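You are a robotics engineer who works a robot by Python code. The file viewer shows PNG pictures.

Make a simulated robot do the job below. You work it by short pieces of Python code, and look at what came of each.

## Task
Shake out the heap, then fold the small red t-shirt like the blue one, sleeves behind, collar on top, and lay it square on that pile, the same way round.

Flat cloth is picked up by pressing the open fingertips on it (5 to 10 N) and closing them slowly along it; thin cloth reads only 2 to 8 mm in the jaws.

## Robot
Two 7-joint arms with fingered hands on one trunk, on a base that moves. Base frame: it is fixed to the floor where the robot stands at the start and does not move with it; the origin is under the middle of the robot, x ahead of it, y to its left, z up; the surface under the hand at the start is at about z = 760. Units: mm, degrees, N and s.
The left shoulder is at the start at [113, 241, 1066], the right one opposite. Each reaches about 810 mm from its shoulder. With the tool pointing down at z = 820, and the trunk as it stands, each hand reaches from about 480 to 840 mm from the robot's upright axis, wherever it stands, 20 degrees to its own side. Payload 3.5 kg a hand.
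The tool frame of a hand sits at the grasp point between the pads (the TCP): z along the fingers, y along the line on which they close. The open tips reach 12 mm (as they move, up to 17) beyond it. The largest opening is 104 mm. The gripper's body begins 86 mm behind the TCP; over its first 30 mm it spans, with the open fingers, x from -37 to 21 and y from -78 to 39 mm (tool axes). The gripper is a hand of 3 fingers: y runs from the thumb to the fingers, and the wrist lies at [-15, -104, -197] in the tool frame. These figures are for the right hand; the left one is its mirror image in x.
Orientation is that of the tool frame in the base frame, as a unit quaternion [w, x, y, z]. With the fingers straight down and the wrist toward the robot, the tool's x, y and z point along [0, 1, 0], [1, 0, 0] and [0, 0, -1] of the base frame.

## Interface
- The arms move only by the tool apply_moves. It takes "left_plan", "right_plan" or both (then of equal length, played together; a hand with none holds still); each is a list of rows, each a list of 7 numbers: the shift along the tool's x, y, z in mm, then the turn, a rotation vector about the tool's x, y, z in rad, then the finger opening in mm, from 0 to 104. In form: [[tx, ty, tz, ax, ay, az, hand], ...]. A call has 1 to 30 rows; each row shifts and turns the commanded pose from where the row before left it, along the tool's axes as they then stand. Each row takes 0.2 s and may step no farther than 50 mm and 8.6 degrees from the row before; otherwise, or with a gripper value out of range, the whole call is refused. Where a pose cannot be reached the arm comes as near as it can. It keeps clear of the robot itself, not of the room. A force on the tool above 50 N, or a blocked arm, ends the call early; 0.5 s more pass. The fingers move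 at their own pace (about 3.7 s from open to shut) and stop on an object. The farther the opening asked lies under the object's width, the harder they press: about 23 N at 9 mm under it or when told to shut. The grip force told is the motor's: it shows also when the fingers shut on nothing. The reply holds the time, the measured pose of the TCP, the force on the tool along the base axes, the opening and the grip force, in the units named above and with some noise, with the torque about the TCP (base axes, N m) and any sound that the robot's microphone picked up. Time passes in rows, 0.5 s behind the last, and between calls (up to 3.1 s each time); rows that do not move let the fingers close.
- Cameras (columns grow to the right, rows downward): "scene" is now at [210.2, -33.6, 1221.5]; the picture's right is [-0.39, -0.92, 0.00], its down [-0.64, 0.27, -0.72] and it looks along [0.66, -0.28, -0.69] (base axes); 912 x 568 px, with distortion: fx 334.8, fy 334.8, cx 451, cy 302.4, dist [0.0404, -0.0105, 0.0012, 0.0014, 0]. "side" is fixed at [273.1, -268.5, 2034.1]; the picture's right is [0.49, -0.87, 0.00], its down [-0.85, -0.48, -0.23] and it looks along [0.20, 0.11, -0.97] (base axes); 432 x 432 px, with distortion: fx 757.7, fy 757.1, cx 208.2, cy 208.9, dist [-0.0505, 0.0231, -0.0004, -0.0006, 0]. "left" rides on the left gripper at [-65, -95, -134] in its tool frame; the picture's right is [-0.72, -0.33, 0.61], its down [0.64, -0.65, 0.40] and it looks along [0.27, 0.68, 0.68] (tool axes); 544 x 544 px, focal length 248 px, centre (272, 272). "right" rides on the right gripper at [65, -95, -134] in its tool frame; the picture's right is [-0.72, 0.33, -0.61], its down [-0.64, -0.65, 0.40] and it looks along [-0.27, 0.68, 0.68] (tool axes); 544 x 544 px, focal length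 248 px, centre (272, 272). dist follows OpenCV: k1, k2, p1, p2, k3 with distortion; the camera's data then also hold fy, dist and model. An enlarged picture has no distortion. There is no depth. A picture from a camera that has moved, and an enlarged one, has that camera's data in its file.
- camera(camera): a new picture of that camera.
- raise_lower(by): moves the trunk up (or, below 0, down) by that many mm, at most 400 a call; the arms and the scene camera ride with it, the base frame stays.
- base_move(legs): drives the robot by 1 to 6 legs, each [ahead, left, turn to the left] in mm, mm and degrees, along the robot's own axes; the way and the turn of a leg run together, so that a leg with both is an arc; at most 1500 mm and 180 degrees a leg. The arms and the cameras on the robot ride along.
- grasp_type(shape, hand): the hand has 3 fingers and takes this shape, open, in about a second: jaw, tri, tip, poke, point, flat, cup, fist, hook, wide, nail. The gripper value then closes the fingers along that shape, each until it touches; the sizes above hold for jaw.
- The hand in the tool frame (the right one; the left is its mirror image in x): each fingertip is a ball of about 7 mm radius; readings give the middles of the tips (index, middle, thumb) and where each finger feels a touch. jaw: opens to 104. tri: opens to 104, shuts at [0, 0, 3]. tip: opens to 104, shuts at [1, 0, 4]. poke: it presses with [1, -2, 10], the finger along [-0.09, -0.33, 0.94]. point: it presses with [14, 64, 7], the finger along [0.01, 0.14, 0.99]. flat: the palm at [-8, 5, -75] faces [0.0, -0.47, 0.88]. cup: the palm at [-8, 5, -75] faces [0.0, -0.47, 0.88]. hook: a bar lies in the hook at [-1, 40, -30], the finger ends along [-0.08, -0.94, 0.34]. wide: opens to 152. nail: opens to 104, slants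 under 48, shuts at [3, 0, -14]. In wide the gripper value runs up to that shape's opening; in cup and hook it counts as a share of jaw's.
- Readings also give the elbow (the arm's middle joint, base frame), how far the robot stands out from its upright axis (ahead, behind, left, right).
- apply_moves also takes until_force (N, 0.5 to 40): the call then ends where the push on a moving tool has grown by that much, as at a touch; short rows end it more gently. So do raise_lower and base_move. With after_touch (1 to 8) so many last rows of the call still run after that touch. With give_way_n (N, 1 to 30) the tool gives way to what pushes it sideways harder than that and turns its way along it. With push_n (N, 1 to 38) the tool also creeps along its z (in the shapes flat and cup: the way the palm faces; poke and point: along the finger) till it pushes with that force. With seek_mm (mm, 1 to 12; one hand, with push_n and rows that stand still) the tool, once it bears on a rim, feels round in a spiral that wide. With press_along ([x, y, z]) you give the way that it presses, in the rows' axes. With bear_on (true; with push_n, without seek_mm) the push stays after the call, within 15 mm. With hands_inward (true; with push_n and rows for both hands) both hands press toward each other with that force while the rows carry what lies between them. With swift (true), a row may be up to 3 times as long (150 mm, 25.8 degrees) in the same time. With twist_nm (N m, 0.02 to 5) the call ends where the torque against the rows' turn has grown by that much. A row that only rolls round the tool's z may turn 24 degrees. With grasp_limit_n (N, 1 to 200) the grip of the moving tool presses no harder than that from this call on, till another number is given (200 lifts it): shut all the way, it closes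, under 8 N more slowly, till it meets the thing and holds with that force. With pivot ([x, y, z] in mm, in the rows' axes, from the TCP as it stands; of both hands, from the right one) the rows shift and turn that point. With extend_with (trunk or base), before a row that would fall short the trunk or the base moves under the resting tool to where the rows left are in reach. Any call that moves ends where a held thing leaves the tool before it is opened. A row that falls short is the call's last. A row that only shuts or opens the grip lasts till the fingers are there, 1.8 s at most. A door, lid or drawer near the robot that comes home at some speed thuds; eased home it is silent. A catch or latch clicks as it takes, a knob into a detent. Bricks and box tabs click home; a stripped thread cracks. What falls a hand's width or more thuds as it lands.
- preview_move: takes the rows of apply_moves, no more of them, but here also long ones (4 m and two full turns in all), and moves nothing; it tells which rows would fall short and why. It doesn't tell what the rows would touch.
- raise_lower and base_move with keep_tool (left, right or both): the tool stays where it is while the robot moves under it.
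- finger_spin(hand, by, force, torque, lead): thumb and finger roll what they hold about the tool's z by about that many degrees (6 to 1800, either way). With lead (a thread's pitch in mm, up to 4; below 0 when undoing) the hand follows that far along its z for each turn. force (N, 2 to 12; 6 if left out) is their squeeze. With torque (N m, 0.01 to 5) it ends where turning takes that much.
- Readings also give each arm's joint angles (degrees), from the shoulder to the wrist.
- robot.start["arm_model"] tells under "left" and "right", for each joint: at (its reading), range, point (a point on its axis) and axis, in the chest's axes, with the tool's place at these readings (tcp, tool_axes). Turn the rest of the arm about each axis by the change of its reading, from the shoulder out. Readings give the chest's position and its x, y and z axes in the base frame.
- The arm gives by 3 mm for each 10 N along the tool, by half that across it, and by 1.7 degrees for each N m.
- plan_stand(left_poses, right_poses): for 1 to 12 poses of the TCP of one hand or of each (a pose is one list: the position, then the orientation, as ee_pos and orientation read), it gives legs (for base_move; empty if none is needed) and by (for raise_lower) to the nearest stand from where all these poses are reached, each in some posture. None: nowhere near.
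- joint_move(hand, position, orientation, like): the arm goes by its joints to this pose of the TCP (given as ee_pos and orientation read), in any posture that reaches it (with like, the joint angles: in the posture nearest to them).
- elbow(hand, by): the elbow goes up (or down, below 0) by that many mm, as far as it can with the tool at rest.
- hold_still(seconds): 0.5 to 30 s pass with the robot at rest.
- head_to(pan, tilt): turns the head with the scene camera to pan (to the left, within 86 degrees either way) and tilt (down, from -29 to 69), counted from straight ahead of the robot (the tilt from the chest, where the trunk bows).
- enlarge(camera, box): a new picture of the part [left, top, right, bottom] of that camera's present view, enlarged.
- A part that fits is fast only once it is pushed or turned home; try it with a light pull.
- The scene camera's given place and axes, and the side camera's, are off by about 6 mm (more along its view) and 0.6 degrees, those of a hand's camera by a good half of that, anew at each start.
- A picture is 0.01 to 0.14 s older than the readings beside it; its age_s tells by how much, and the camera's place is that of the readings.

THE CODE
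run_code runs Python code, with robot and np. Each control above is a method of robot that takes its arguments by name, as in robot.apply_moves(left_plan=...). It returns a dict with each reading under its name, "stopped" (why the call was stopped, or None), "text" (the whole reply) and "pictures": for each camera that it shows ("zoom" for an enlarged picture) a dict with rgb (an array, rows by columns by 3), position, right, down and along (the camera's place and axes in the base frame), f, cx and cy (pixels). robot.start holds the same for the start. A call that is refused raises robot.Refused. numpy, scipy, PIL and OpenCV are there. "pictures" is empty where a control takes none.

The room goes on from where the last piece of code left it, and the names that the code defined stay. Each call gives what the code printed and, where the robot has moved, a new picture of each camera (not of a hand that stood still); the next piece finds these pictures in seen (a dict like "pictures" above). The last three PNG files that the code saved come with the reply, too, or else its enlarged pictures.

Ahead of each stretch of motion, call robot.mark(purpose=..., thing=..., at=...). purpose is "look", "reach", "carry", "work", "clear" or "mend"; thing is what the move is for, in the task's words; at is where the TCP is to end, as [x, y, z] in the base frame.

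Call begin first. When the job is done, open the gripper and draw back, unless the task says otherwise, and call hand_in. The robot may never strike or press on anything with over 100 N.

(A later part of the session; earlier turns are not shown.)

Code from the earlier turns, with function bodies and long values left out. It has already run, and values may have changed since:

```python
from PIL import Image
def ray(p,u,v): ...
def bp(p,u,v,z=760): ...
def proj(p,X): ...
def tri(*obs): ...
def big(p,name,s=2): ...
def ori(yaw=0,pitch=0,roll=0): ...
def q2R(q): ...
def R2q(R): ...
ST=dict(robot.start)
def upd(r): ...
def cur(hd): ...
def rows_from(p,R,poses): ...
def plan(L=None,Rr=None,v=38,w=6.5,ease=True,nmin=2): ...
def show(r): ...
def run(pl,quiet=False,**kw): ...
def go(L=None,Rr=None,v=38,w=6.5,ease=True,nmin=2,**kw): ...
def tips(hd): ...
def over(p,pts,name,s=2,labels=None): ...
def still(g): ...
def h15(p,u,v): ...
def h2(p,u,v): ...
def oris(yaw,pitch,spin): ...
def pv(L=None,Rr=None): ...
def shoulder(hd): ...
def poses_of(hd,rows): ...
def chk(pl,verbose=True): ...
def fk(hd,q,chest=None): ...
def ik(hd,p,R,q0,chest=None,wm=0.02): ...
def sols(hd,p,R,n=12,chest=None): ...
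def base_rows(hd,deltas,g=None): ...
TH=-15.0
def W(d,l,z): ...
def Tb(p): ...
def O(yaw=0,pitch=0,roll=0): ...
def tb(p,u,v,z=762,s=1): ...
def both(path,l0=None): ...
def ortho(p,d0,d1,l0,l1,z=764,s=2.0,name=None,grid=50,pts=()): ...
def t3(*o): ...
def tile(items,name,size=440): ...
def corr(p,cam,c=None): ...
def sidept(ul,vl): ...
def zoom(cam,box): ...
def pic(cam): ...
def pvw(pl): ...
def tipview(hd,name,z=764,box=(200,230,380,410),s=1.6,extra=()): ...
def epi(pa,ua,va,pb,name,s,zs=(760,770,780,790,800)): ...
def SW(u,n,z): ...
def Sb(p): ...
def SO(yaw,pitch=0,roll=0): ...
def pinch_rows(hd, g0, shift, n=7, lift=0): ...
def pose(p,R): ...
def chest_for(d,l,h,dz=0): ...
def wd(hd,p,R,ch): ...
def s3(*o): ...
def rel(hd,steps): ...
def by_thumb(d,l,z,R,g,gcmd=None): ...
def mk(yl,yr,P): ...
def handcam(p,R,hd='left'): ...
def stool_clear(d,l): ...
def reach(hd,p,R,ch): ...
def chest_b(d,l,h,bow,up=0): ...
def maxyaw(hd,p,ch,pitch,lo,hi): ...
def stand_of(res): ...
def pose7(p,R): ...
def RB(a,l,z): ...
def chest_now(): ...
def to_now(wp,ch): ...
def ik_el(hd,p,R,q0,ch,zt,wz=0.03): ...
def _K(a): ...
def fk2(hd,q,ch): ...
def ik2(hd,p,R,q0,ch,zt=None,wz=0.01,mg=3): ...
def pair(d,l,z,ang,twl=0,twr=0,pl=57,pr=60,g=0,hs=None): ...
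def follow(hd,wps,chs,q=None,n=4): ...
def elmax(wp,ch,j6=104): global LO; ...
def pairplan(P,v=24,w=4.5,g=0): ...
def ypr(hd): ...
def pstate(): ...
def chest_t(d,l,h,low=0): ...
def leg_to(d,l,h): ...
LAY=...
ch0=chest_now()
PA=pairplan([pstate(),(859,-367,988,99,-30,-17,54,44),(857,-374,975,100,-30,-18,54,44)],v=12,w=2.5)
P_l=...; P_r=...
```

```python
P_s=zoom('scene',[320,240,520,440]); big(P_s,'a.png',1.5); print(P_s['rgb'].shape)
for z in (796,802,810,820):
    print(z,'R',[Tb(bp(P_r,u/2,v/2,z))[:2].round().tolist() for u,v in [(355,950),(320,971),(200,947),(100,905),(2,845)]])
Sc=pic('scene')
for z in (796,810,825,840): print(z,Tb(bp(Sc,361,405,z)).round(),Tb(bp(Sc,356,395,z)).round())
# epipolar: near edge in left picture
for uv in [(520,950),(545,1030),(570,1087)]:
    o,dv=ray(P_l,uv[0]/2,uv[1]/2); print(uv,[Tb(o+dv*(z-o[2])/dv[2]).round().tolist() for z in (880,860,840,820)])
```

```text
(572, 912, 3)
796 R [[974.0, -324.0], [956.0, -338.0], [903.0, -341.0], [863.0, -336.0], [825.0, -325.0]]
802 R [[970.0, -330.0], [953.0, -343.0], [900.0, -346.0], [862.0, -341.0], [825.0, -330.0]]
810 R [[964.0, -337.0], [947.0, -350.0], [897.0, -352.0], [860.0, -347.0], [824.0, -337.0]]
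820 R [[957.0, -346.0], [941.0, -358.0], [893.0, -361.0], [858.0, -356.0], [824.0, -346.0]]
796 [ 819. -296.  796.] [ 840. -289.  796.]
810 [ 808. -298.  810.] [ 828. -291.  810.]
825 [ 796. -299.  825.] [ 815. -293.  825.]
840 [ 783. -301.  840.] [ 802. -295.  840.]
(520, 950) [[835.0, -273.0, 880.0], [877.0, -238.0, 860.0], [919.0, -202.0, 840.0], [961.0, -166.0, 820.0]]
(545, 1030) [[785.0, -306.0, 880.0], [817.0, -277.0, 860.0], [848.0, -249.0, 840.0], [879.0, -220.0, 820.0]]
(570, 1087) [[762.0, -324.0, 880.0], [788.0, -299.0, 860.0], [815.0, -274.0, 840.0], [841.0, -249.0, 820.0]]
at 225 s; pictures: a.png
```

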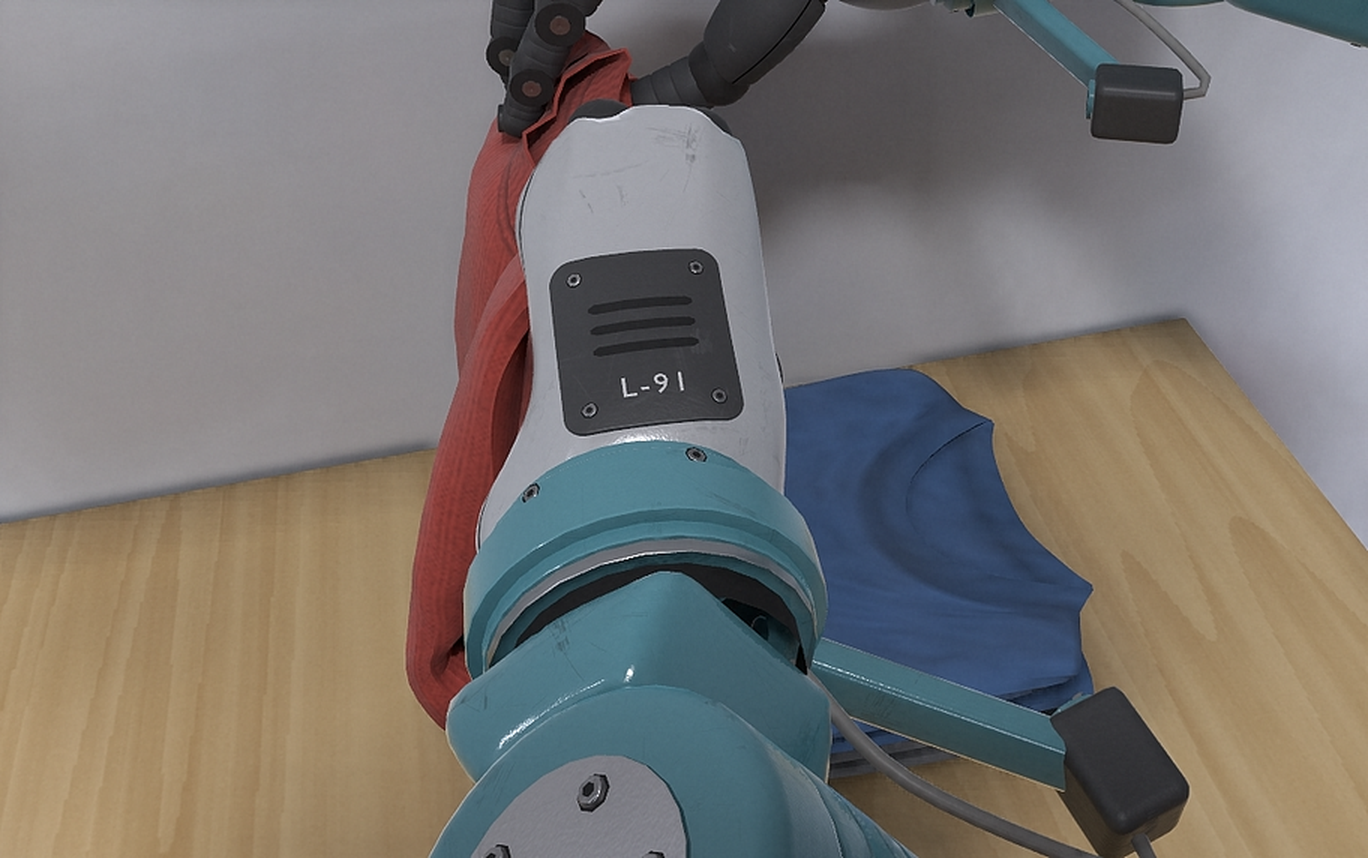

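```python
PA=pairplan([pstate(),(848,-375,972,100,-30,-18,54,44),(847,-386,962,100,-30,-18,54,44),(850,-421,937,98.5,-27,-17,53,44),(855,-458,905,96.5,-23,-17,52,44)],v=12,w=2.5)
if pvw(PA):
    r=run(PA); print(np.round(pstate(),1))
    P_l=pic('left'); P_r=pic('right'); P_s=zoom('scene',[320,260,560,460]); big(P_s,'a.png',1.3); big(P_l,'b.png',1.7); big(P_r,'c.png',1.7)
```

```text
12 rows ['every row is in reach']
t 227.4 stopped=None
 left p=[657.5, -656.9, 905.3] F=[3.5, 1.3, 1.8] w=0.0 gf=22.4 J=[73, -10, -83, 94, -35, -103, 77] el=[556.0, -333.0, 895.0]
 right p=[757.9, -670.7, 905.0] F=[-3.0, -0.8, -0.6] w=0.0 gf=22.8 J=[103, 28, -104, 47, 4, 65, 80] el=[406.0, -829.0, 1030.0]
   ["left joints allow a turn about the tool's z of: [200.0, -30.0]", "right joints allow a turn about the tool's z of: [90.0, -10.0]"]
[ 855.4 -458.   905.2   97.2  -23.5  -17.7   52.1   44.2]
at 228 s; pictures: scene, right, left, side, a.png, b.png, c.png
```

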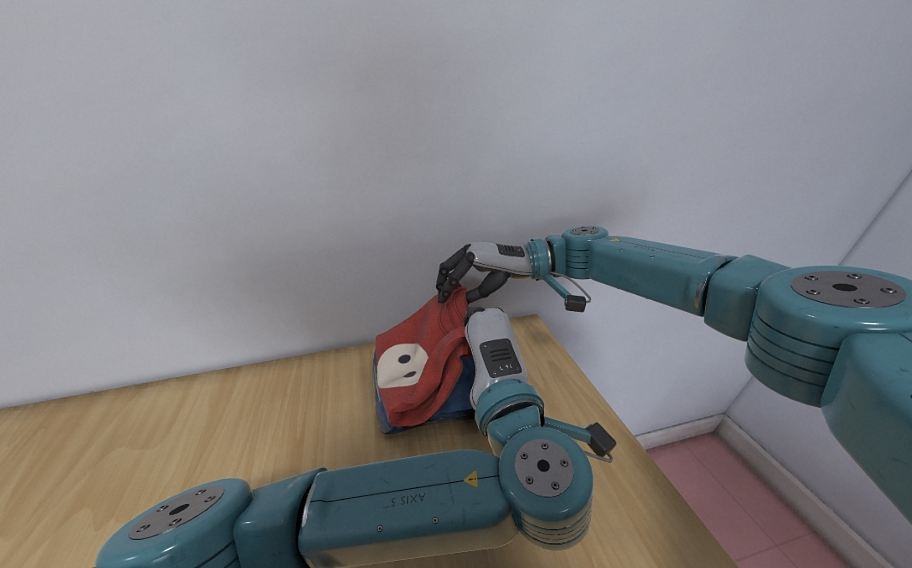

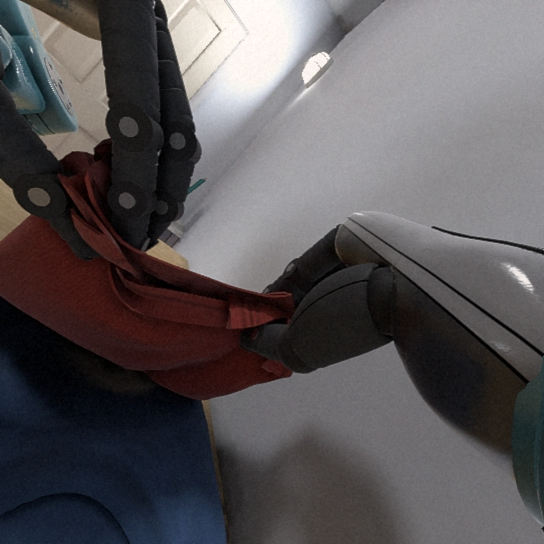

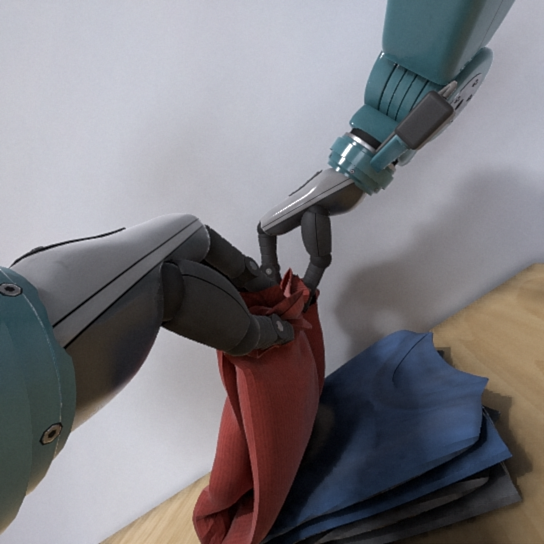

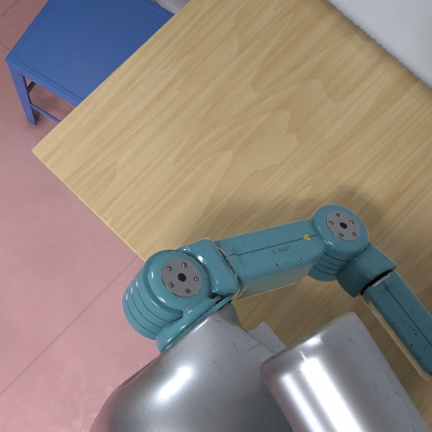

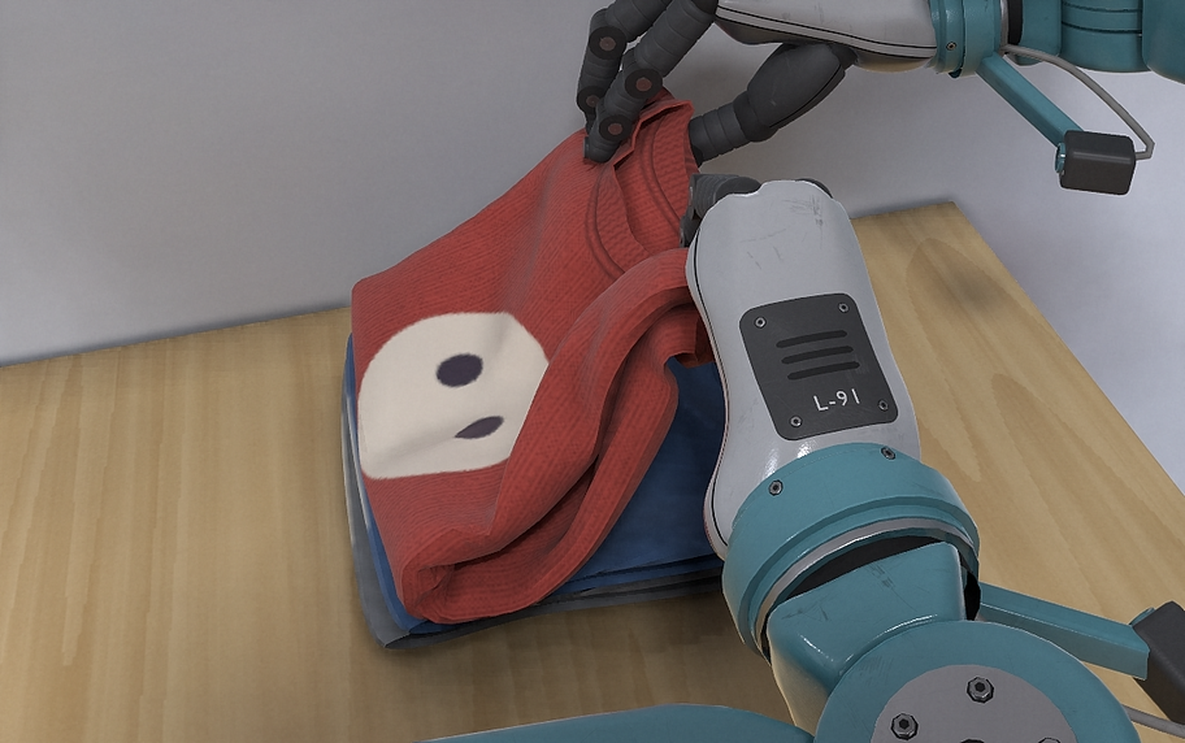

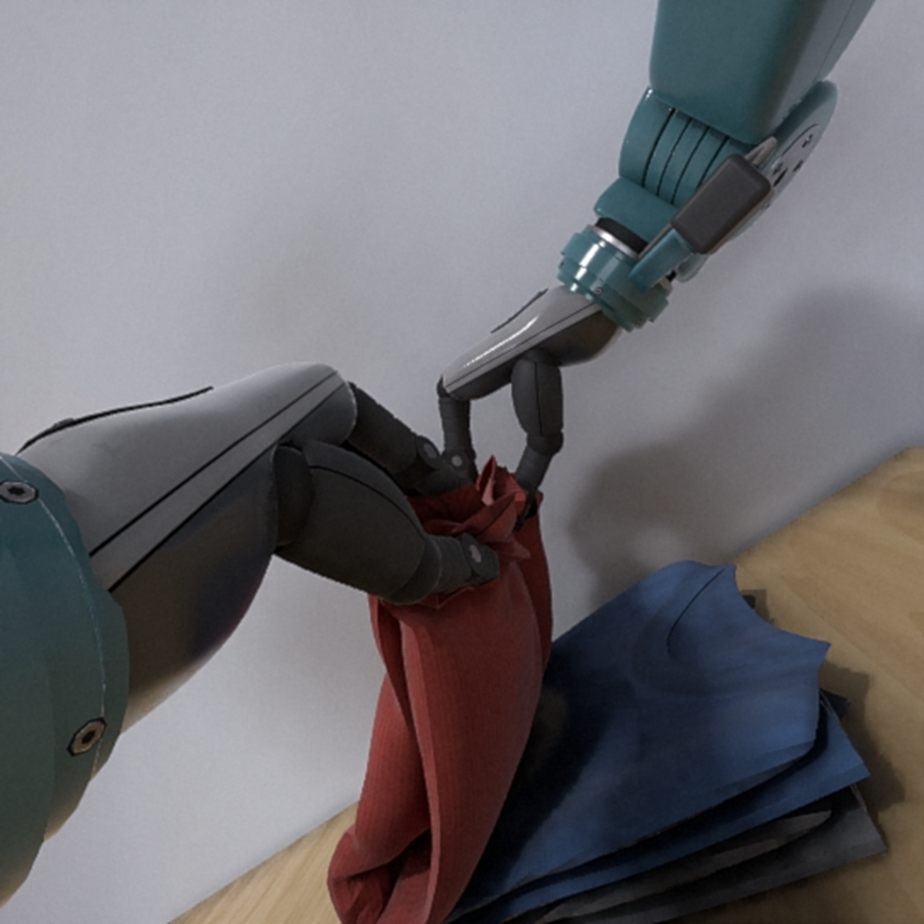

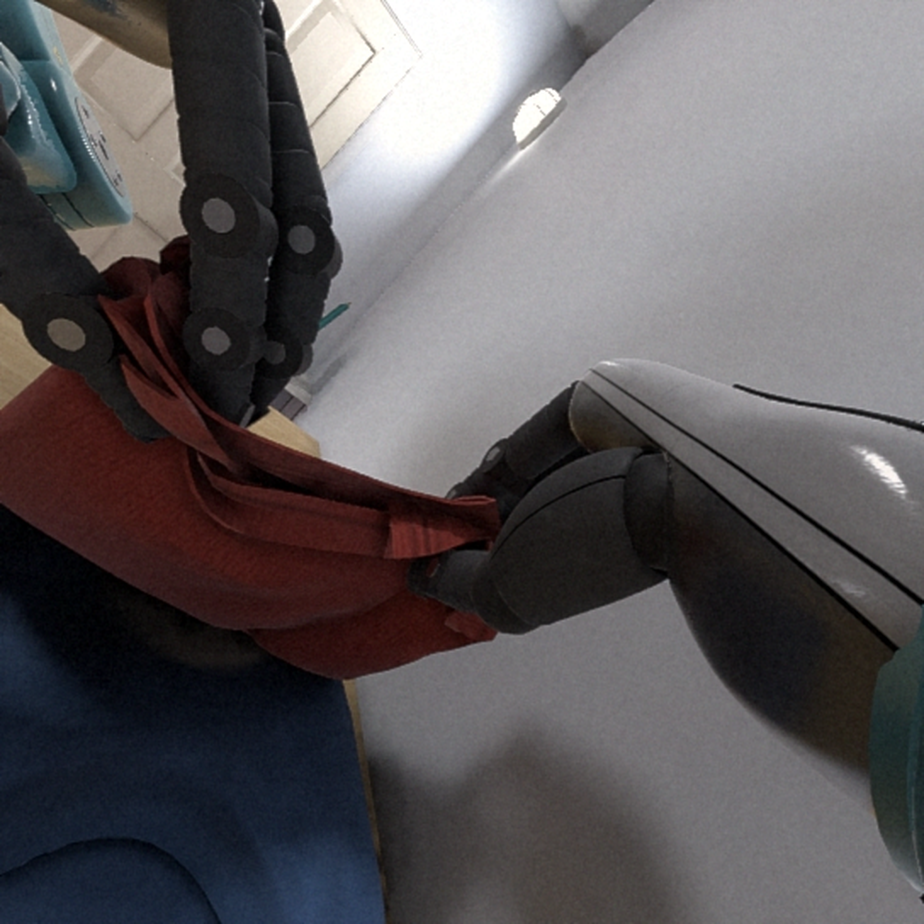

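```python
a=ortho(P_s,730,1000,-590,-280,z=808,s=2.4)
b=ortho(P_s,730,1000,-590,-280,z=790,s=2.4)
Image.fromarray(np.hstack([a,b])).save('a.png')
print('near fold corner',t3((P_s,410,590,1.3),(P_l,335,880,1.7)))
print('far fold corner',t3((P_s,357,285,1.3),(P_r,345,678,1.7)))
```

```text
near fold corner (array([ 766.7, -338.9,  830.6]), [6.4, 6.4])
far fold corner (array([ 999. , -331.7,  758.3]), [9.2, 9.2])
at 228 s; pictures: a.png
```

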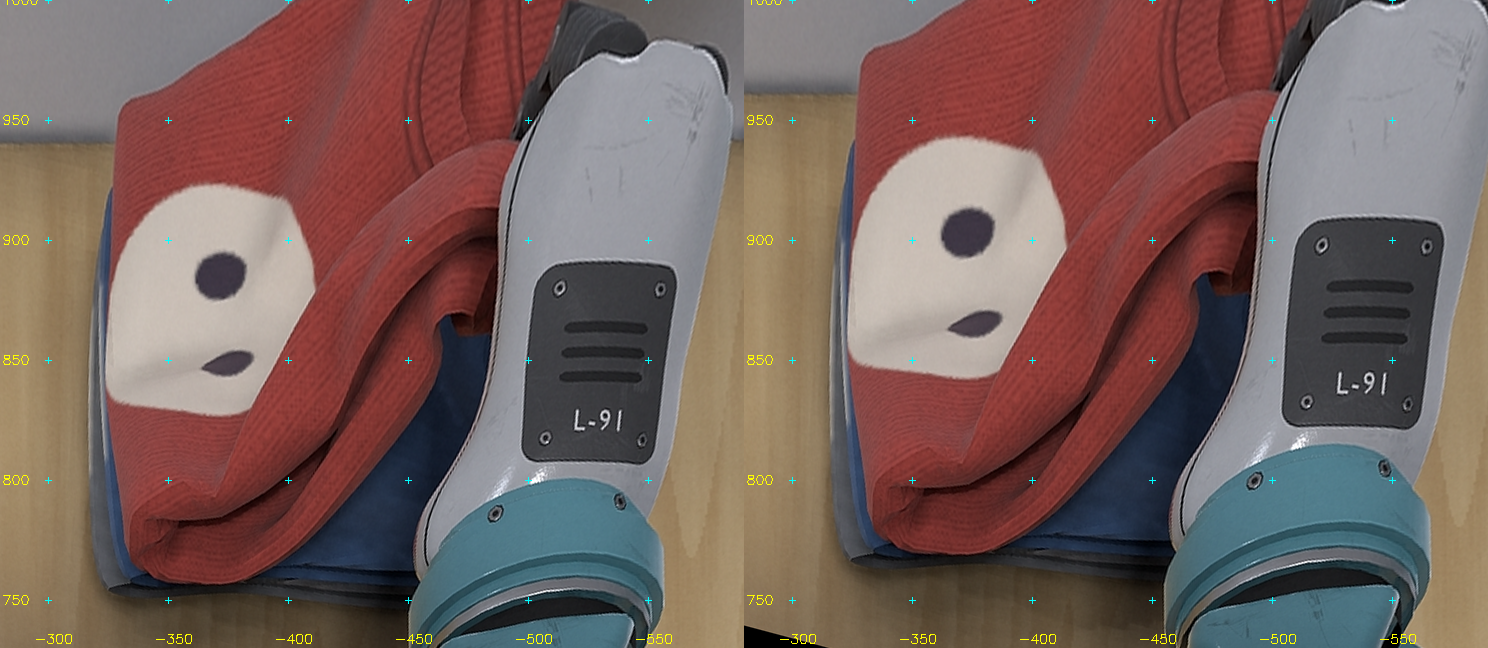

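```python
PA=pairplan([pstate(),(859,-487,866,95.3,-20,-17,53,44),(862,-499,838,94.4,-20,-18,54,45),(863,-502,820,94.2,-20,-19,55,45)],v=12,w=2.5)
if pvw(PA):
    r=run(PA); print(np.round(pstate(),1))
    P_l=pic('left'); P_r=pic('right'); P_s=zoom('scene',[340,280,570,460]); big(P_s,'a.png',1.3); big(P_l,'b.png',1.7)
    ortho(P_s,730,1000,-590,-280,z=808,s=3,name='c.png',pts=[Tb(cur('left')[0]),Tb(cur('right')[0])])
```

```text
11 rows ['every row is in reach']
t 231.4 stopped=None
 left p=[652.8, -698.9, 821.4] F=[4.1, 1.6, 4.0] w=0.0 gf=22.8 J=[67, -19, -90, 69, -41, -95, 92] el=[510.0, -362.0, 875.0]
 right p=[753.3, -719.0, 821.1] F=[-2.3, -1.1, 1.7] w=0.0 gf=22.6 J=[92, 24, -101, 28, 5, 74, 72] el=[412.0, -808.0, 974.0]
   ["left joints allow a turn about the tool's z of: [170.0, -10.0]", "right joints allow a turn about the tool's z of: [200.0, 0.0]"]
[ 862.6 -502.8  821.2   93.7  -19.5  -18.2   55.3   44.9]
at 232 s; pictures: scene, right, left, side, a.png, b.png, c.png
```

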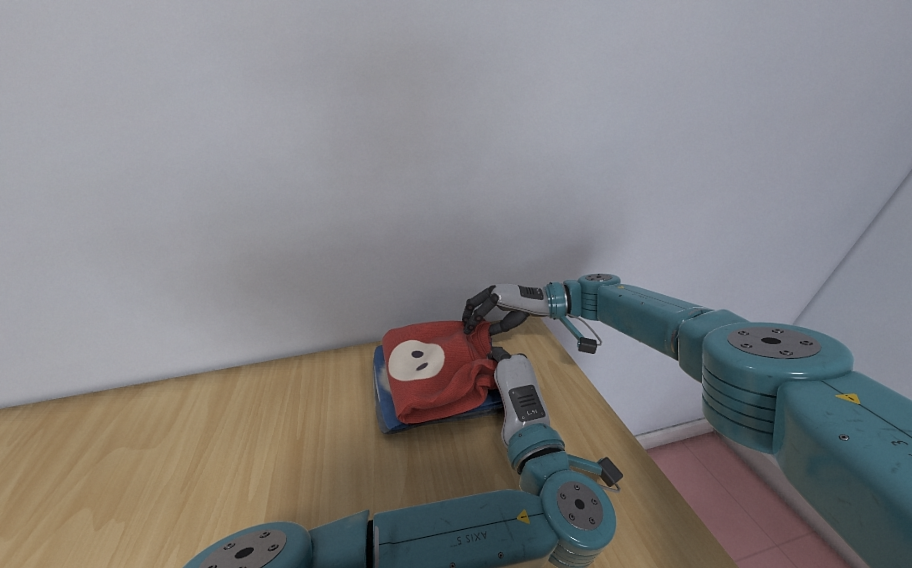

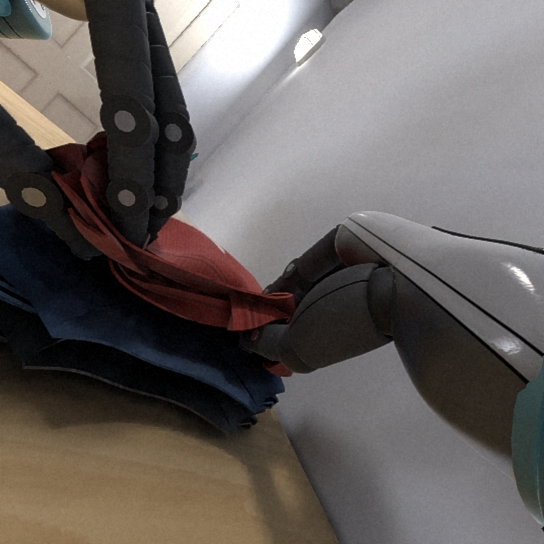

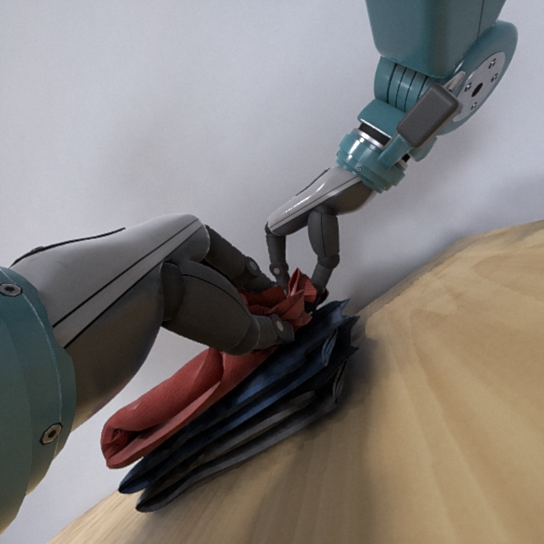

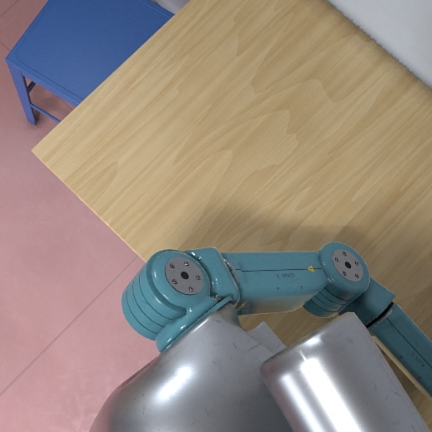

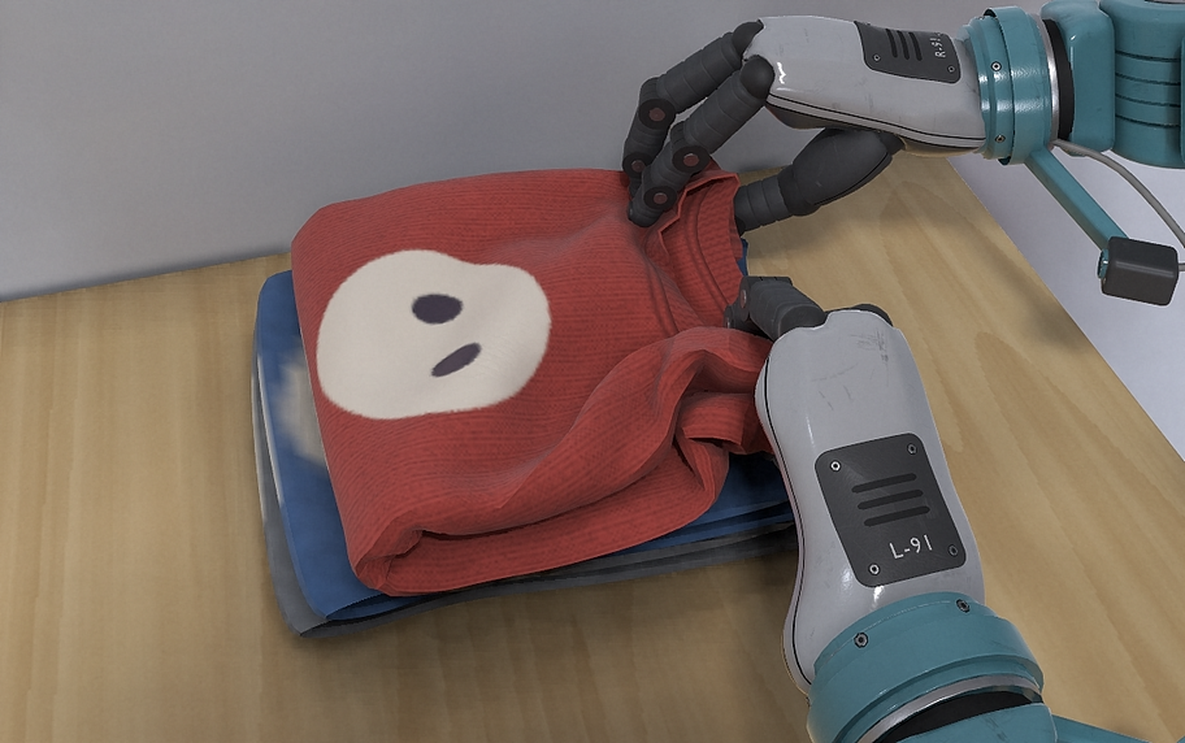

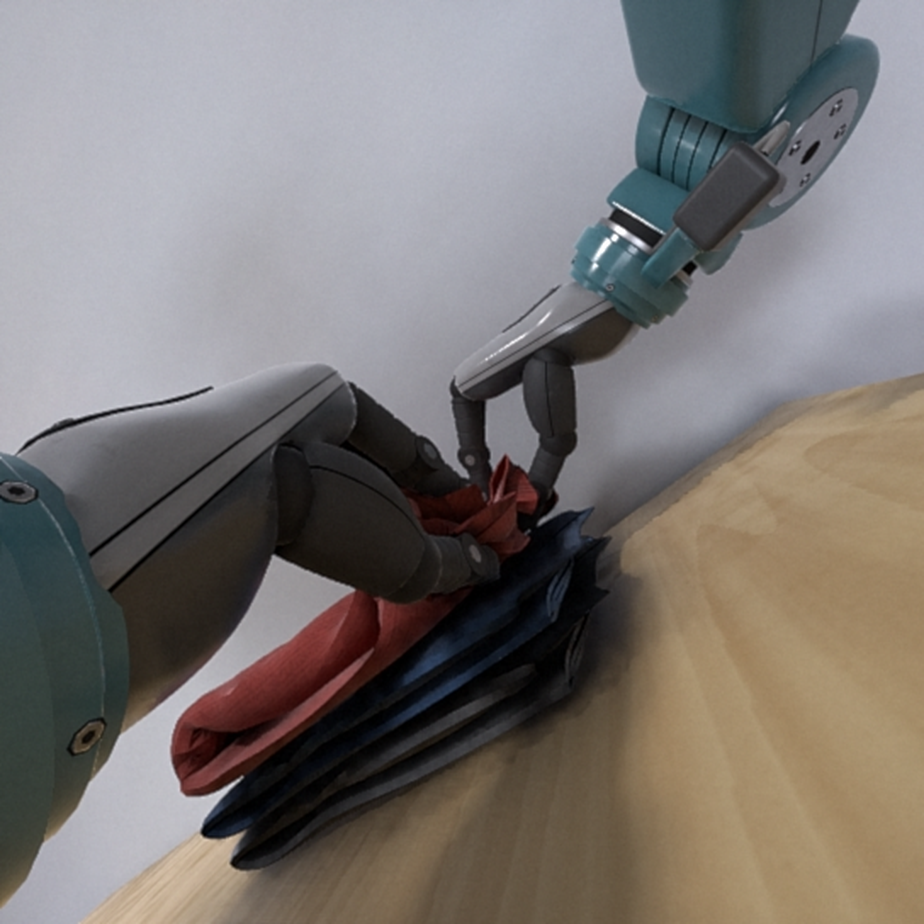

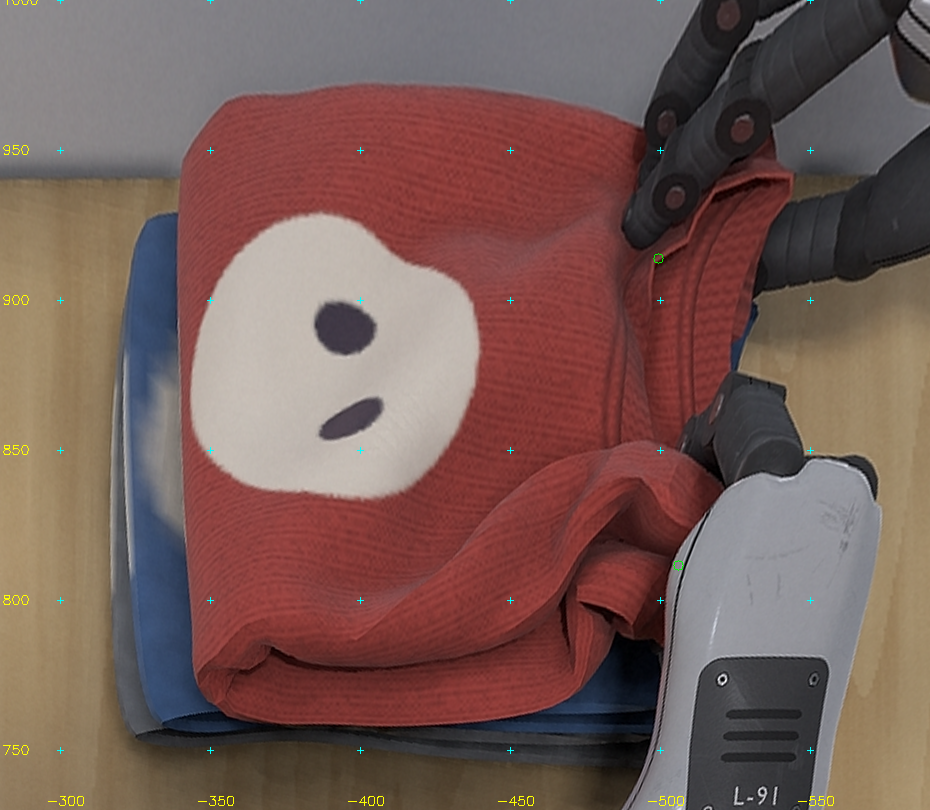

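```python
p0,Rr0=cur('right'); tr=Tb(p0+Rr0.apply([0,-9,3])); print(tr,Tb(tips('right')[2]),ypr('right'))
y0=ypr('right')[0]; ps_=[]
for i,g in enumerate((4,10,16,21,27,32,38,42)):
    ps_.append(by_thumb(tr[0],tr[1],tr[2]-4*min(1,(i+1)/4),O(y0,45),g,44))
for s,dy,dz in [(4,1,0),(12,3,0),(22,6,0),(33,9,1),(44,12,4),(56,15,12),(68,18,26),(78,21,42),(85,23,54),(88,24,58)]:
    ps_.append(by_thumb(tr[0]-s*0.12-max(0,s-44)*.4,tr[1]-s,tr[2]-4+dz,O(y0-dy,45),44,44))
PRr={'right':rows_from(p0,Rr0,ps_)}
ok=pvw(PRr); print(Tb(ps_[-1][0]))
if ok:
    robot.mark(purpose='clear',thing='red t-shirt on the pile, far collar corner',at=[float(x) for x in ps_[-1][0]])
    r=run(PRr)
    P_l=pic('left'); P_r=pic('right'); P_s=zoom('scene',[340,280,570,460]); big(P_s,'a.png',1.3); big(P_r,'b.png',1.7)
    ortho(P_s,730,1000,-590,-280,z=812,s=3,name='c.png')
```

```text
[ 912.6 -503.6  812.6] [ 909.3 -505.7  810.1] [74.6 44.9 -0.3]
18 rows ['every row is in reach']
[ 896.3 -577.2  889.6]
t 235.7 stopped=None
 left p=[652.4, -698.7, 821.3] F=[0.7, 1.1, 4.5] w=0.0 gf=22.9 J=[67, -18, -90, 70, -41, -95, 92] el=[510.0, -361.0, 874.0]
 right p=[716.4, -788.5, 888.5] F=[0.9, -0.2, 0.6] w=43.7 gf=0.1 J=[101, 56, -101, 79, 9, 33, 74] el=[282.0, -909.0, 1028.0]
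   ["right joints allow a turn about the tool's z of: [210.0, -80.0]"]
at 237 s; pictures: scene, right, side, a.png, b.png, c.png
```

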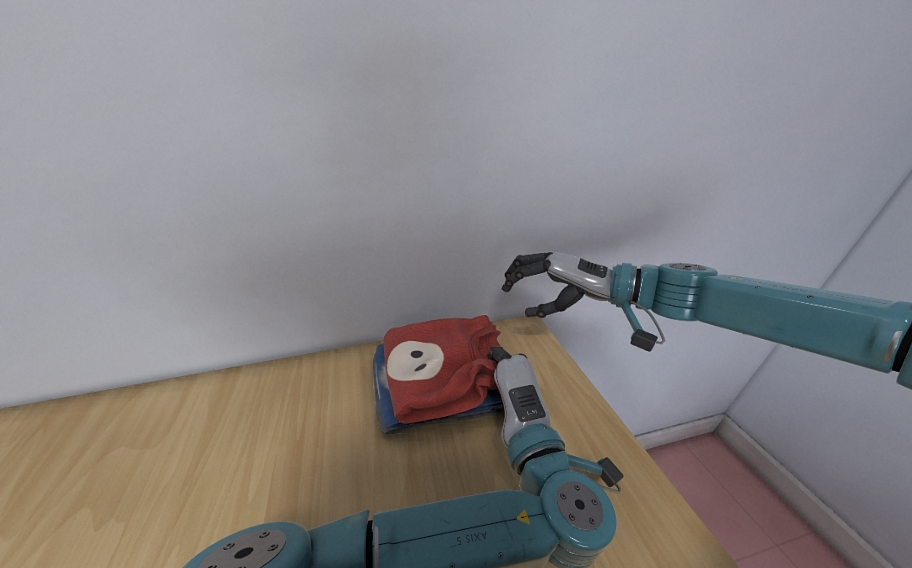

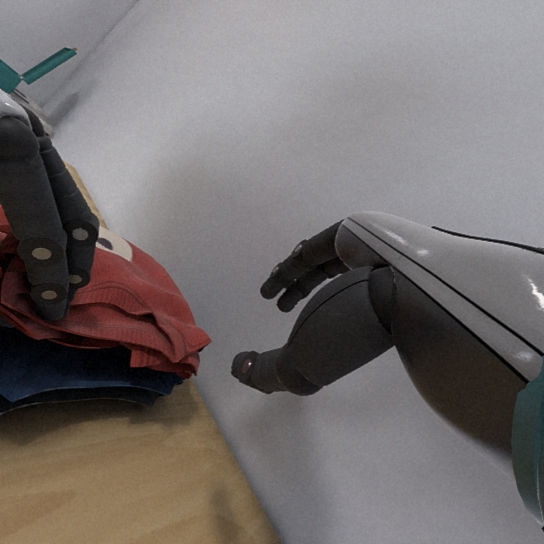

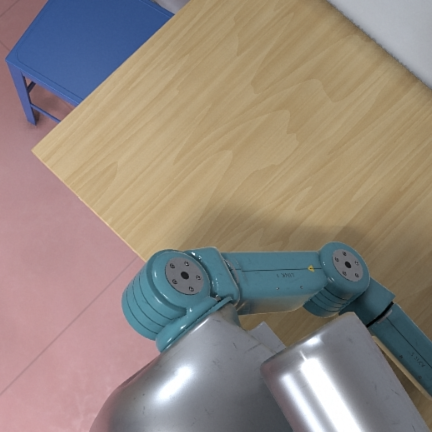

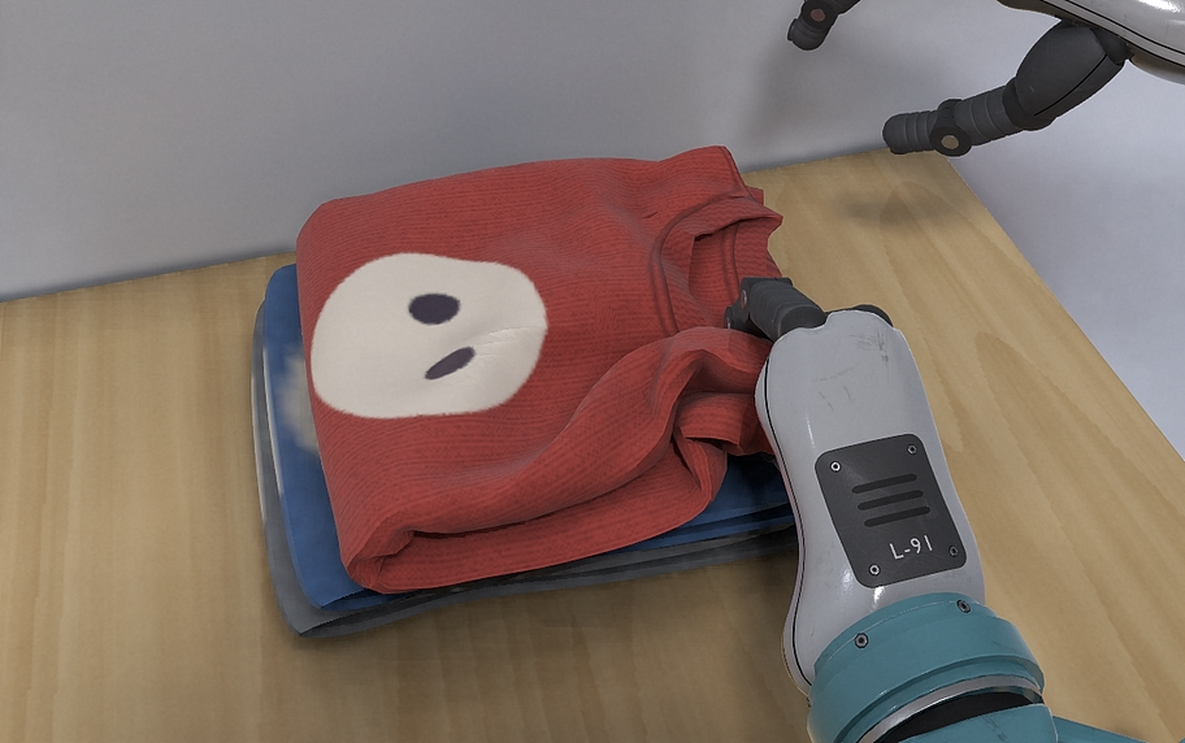

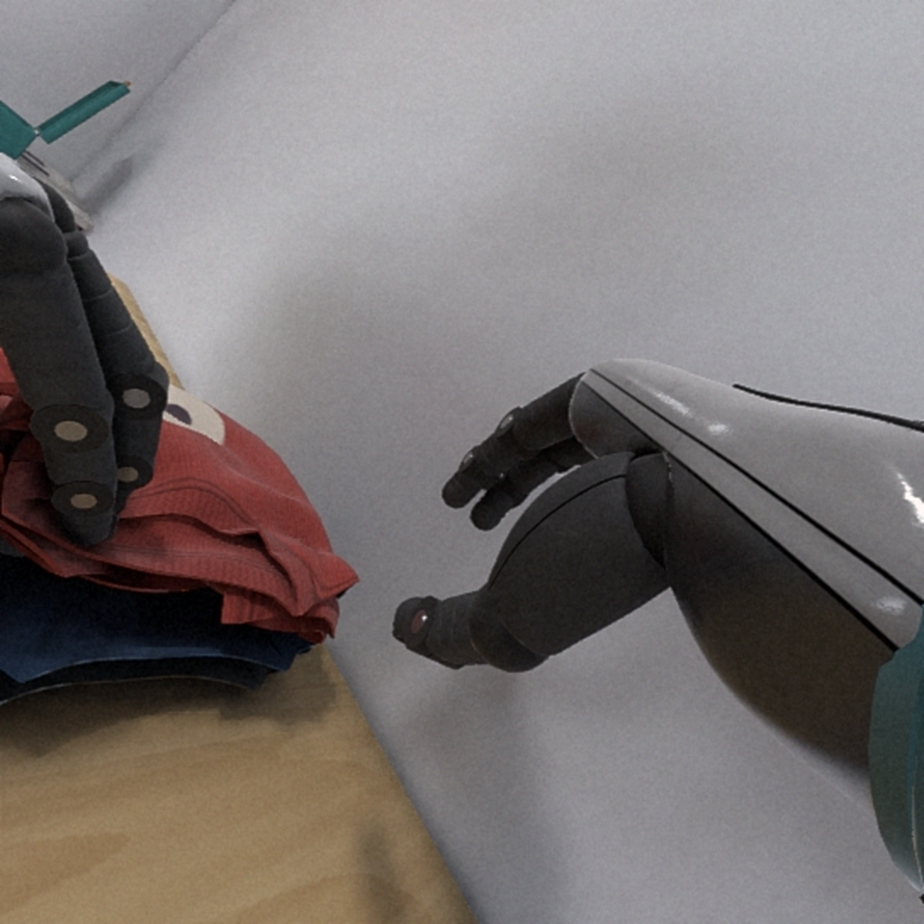

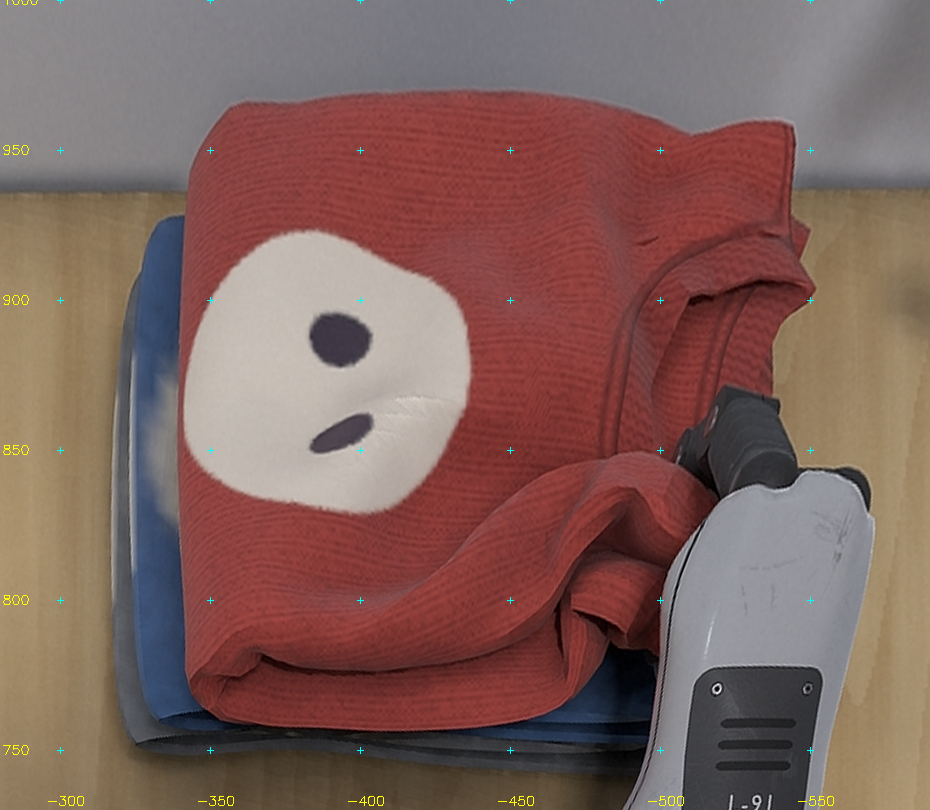

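```python
bx,by,bh=ST['robot x, y, heading']; bd,bl=Tb([bx,by,0])[:2]; print(bd,bl,bh-TH,ST['chest position'])
pL,RL=cur('left'); q0=np.array(ST['left_joint angles']); print(Tb(pL),ypr('left'))
def elrange(hd,p,R,ch,q):
    a=ik2(hd,p,R,q,ch,zt=1100,wz=.004,mg=1); b=ik2(hd,p,R,q,ch,zt=600,wz=.004,mg=1); c=ik2(hd,p,R,q,ch,mg=1)
    return 'e %.1f  hi %d lo %d near %d'%(c[1],a[2][2],b[2][2],c[2][2]),c[0].round().astype(int).tolist()
for h in (-14,-17,-20):
    ch=chest_t(bd,bl,h)
    for y,pt in [(1,55),(12,55),(16,55),(20,55),(20,50)]: print(h,y,pt,elrange('left',pL,O(y,pt),ch,q0))
    print('   right',elrange('right',*cur('right'),ch,np.array(ST['right_joint angles'])))
Sc=pic('scene'); print('room corner',Tb(bp(Sc,716,432,0)),Tb(bp(Sc,865,566,0)))
```

```text
245.60996345900847 -306.16374025946396 -5.300000000000001 [250.4, -390.5, 1055.4]
[ 811.  -506.   821.3] [ 1.3 55.1 -0.1]
-14 1 55 ('e 0.0  hi 874 lo 792 near 823', [54, -9, -74, 82, -58, -92, 80])
-14 12 55 ('e 0.0  hi 900 lo 821 near 854', [61, -16, -79, 69, -52, -105, 86])
-14 16 55 ('e 0.0  hi 894 lo 843 near 870', [64, -19, -82, 62, -47, -109, 90])
-14 20 55 ('e 1.7  hi 893 lo 893 near 893', [70, -22, -89, 57, -36, -114, 95])
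-14 20 50 ('e 0.0  hi 896 lo 888 near 896', [71, -22, -86, 59, -33, -114, 94])
   right ('e 0.0  hi 1067 lo 958 near 1012', [98, 39, -95, 67, 0, 36, 81])
-17 1 55 ('e 0.0  hi 874 lo 785 near 809', [50, -6, -69, 86, -62, -91, 77])
-17 12 55 ('e 0.0  hi 878 lo 808 near 831', [54, -14, -70, 73, -62, -101, 81])
-17 16 55 ('e 0.0  hi 873 lo 822 near 852', [60, -16, -76, 67, -54, -109, 85])
-17 20 55 ('e 0.0  hi 873 lo 843 near 873', [66, -18, -81, 61, -46, -114, 90])
-17 20 50 ('e 0.0  hi 874 lo 844 near 874', [66, -18, -78, 64, -43, -114, 88])
   right ('e 0.0  hi 1046 lo 922 near 1008', [98, 33, -94, 62, -2, 38, 83])
-20 1 55 ('e 0.0  hi 853 lo 778 near 796', [45, -5, -63, 90, -67, -89, 74])
-20 12 55 ('e 0.0  hi 861 lo 799 near 814', [49, -12, -63, 77, -69, -98, 77])
-20 16 55 ('e 0.0  hi 857 lo 810 near 830', [54, -14, -67, 72, -65, -105, 80])
-20 20 55 ('e 0.0  hi 857 lo 823 near 850', [60, -15, -72, 66, -57, -112, 84])
-20 20 50 ('e 0.0  hi 857 lo 825 near 850', [59, -15, -69, 69, -55, -112, 82])
   right ('e 0.0  hi 1046 lo 944 near 1004', [97, 27, -92, 56, -4, 40, 84])
room corner [  985.4 -1572.2     0. ] [  530.5 -1607.8     0. ]
at 239 s; pictures: none, as the robot has not moved
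```

```python
p0,Rl0=cur('left'); tl=Tb(p0+Rl0.apply([0,-9,3])); print(tl,Tb(tips('left')[2]))
y0=ypr('left')[0]; ps_=[]
for i,g in enumerate((4,10,16,21,27,32,38,42)):
    ps_.append(by_thumb(tl[0],tl[1]-0.3*i,tl[2]+2.5*min(1,(i+1)/4),O(y0,55),g,44))
for dd,dl,dz,dy in [(1,6,0,.5),(3,13,0,2),(6,21,0,3.5),(9,29,0,5),(13,37,0,7),(18,45,1,9),(25,52,4,11),(35,57,12,13),(50,59,26,14),(66,58,44,15),(78,56,60,16),(82,55,66,16)]:
    ps_.append(by_thumb(tl[0]-dd,tl[1]-dl,tl[2]+2.5+dz,O(y0-dy,55-dz*.1),44,44))
PLr={'left':rows_from(p0,Rl0,ps_)}
ok=pvw(PLr); print(Tb(ps_[-1][0]))
q=q0.copy()
for w_ in ps_[7::2]:
    s,q=elrange('left',w_[0],w_[1],chest_now(),np.array(q,float)); print(s,q)
```

```text
[ 808.3 -506.1  812.2] [ 807.1 -504.7  808.9]
20 rows ['every row is in reach']
[ 743.1 -565.5  904.8]
e 0.0  hi 954 lo 836 near 880 [68, -19, -87, 70, -41, -94, 89]
e 0.0  hi 952 lo 842 near 884 [69, -19, -88, 69, -40, -92, 90]
e 0.0  hi 934 lo 852 near 888 [70, -21, -90, 68, -39, -90, 91]
e 0.0  hi 926 lo 855 near 888 [70, -21, -90, 69, -38, -87, 91]
e 0.0  hi 941 lo 850 near 889 [70, -21, -90, 73, -37, -86, 88]
e 0.0  hi 973 lo 858 near 887 [69, -21, -85, 83, -35, -90, 78]
e 0.0  hi 1002 lo 871 near 890 [69, -21, -82, 88, -33, -93, 73]
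at 239 s; pictures: scene, side
```

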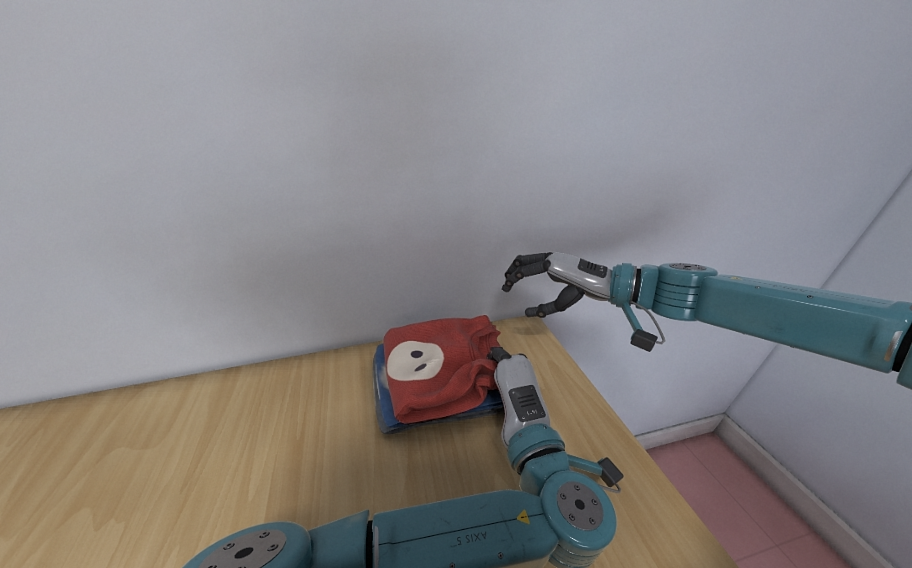

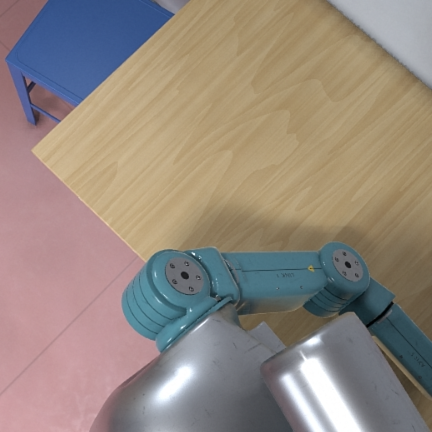

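```python
ps_=[(p-np.array([0,0,1.5*min(1,(i+1)/4)]),R,g) for i,(p,R,g) in enumerate(ps_)]
robot.mark(purpose='clear',thing='red t-shirt on the pile, near collar corner',at=[float(x) for x in ps_[-1][0]])
r=run({'left':rows_from(p0,Rl0,ps_[:14])})
P_l=pic('left'); P_r=pic('right'); P_s=zoom('scene',[340,280,570,460]); big(P_s,'a.png',1.3); big(P_l,'b.png',1.7)
_=ortho(P_s,730,1000,-590,-280,z=812,s=3,name='c.png')
```

```text
t 242.2 stopped=None
 left p=[634.0, -742.5, 838.3] F=[0.5, 0.6, 1.1] w=45.3 gf=0.0 J=[70, -21, -90, 68, -38, -87, 90] el=[509.0, -374.0, 888.0]
 right p=[716.8, -788.7, 888.8] F=[1.1, -0.5, 0.6] w=43.7 gf=0.1 J=[101, 56, -101, 79, 9, 33, 74] el=[283.0, -909.0, 1028.0]
   ["left joints allow a turn about the tool's z of: [120.0, 0.0]"]
at 242 s; pictures: scene, left, side, a.png, b.png, c.png
```

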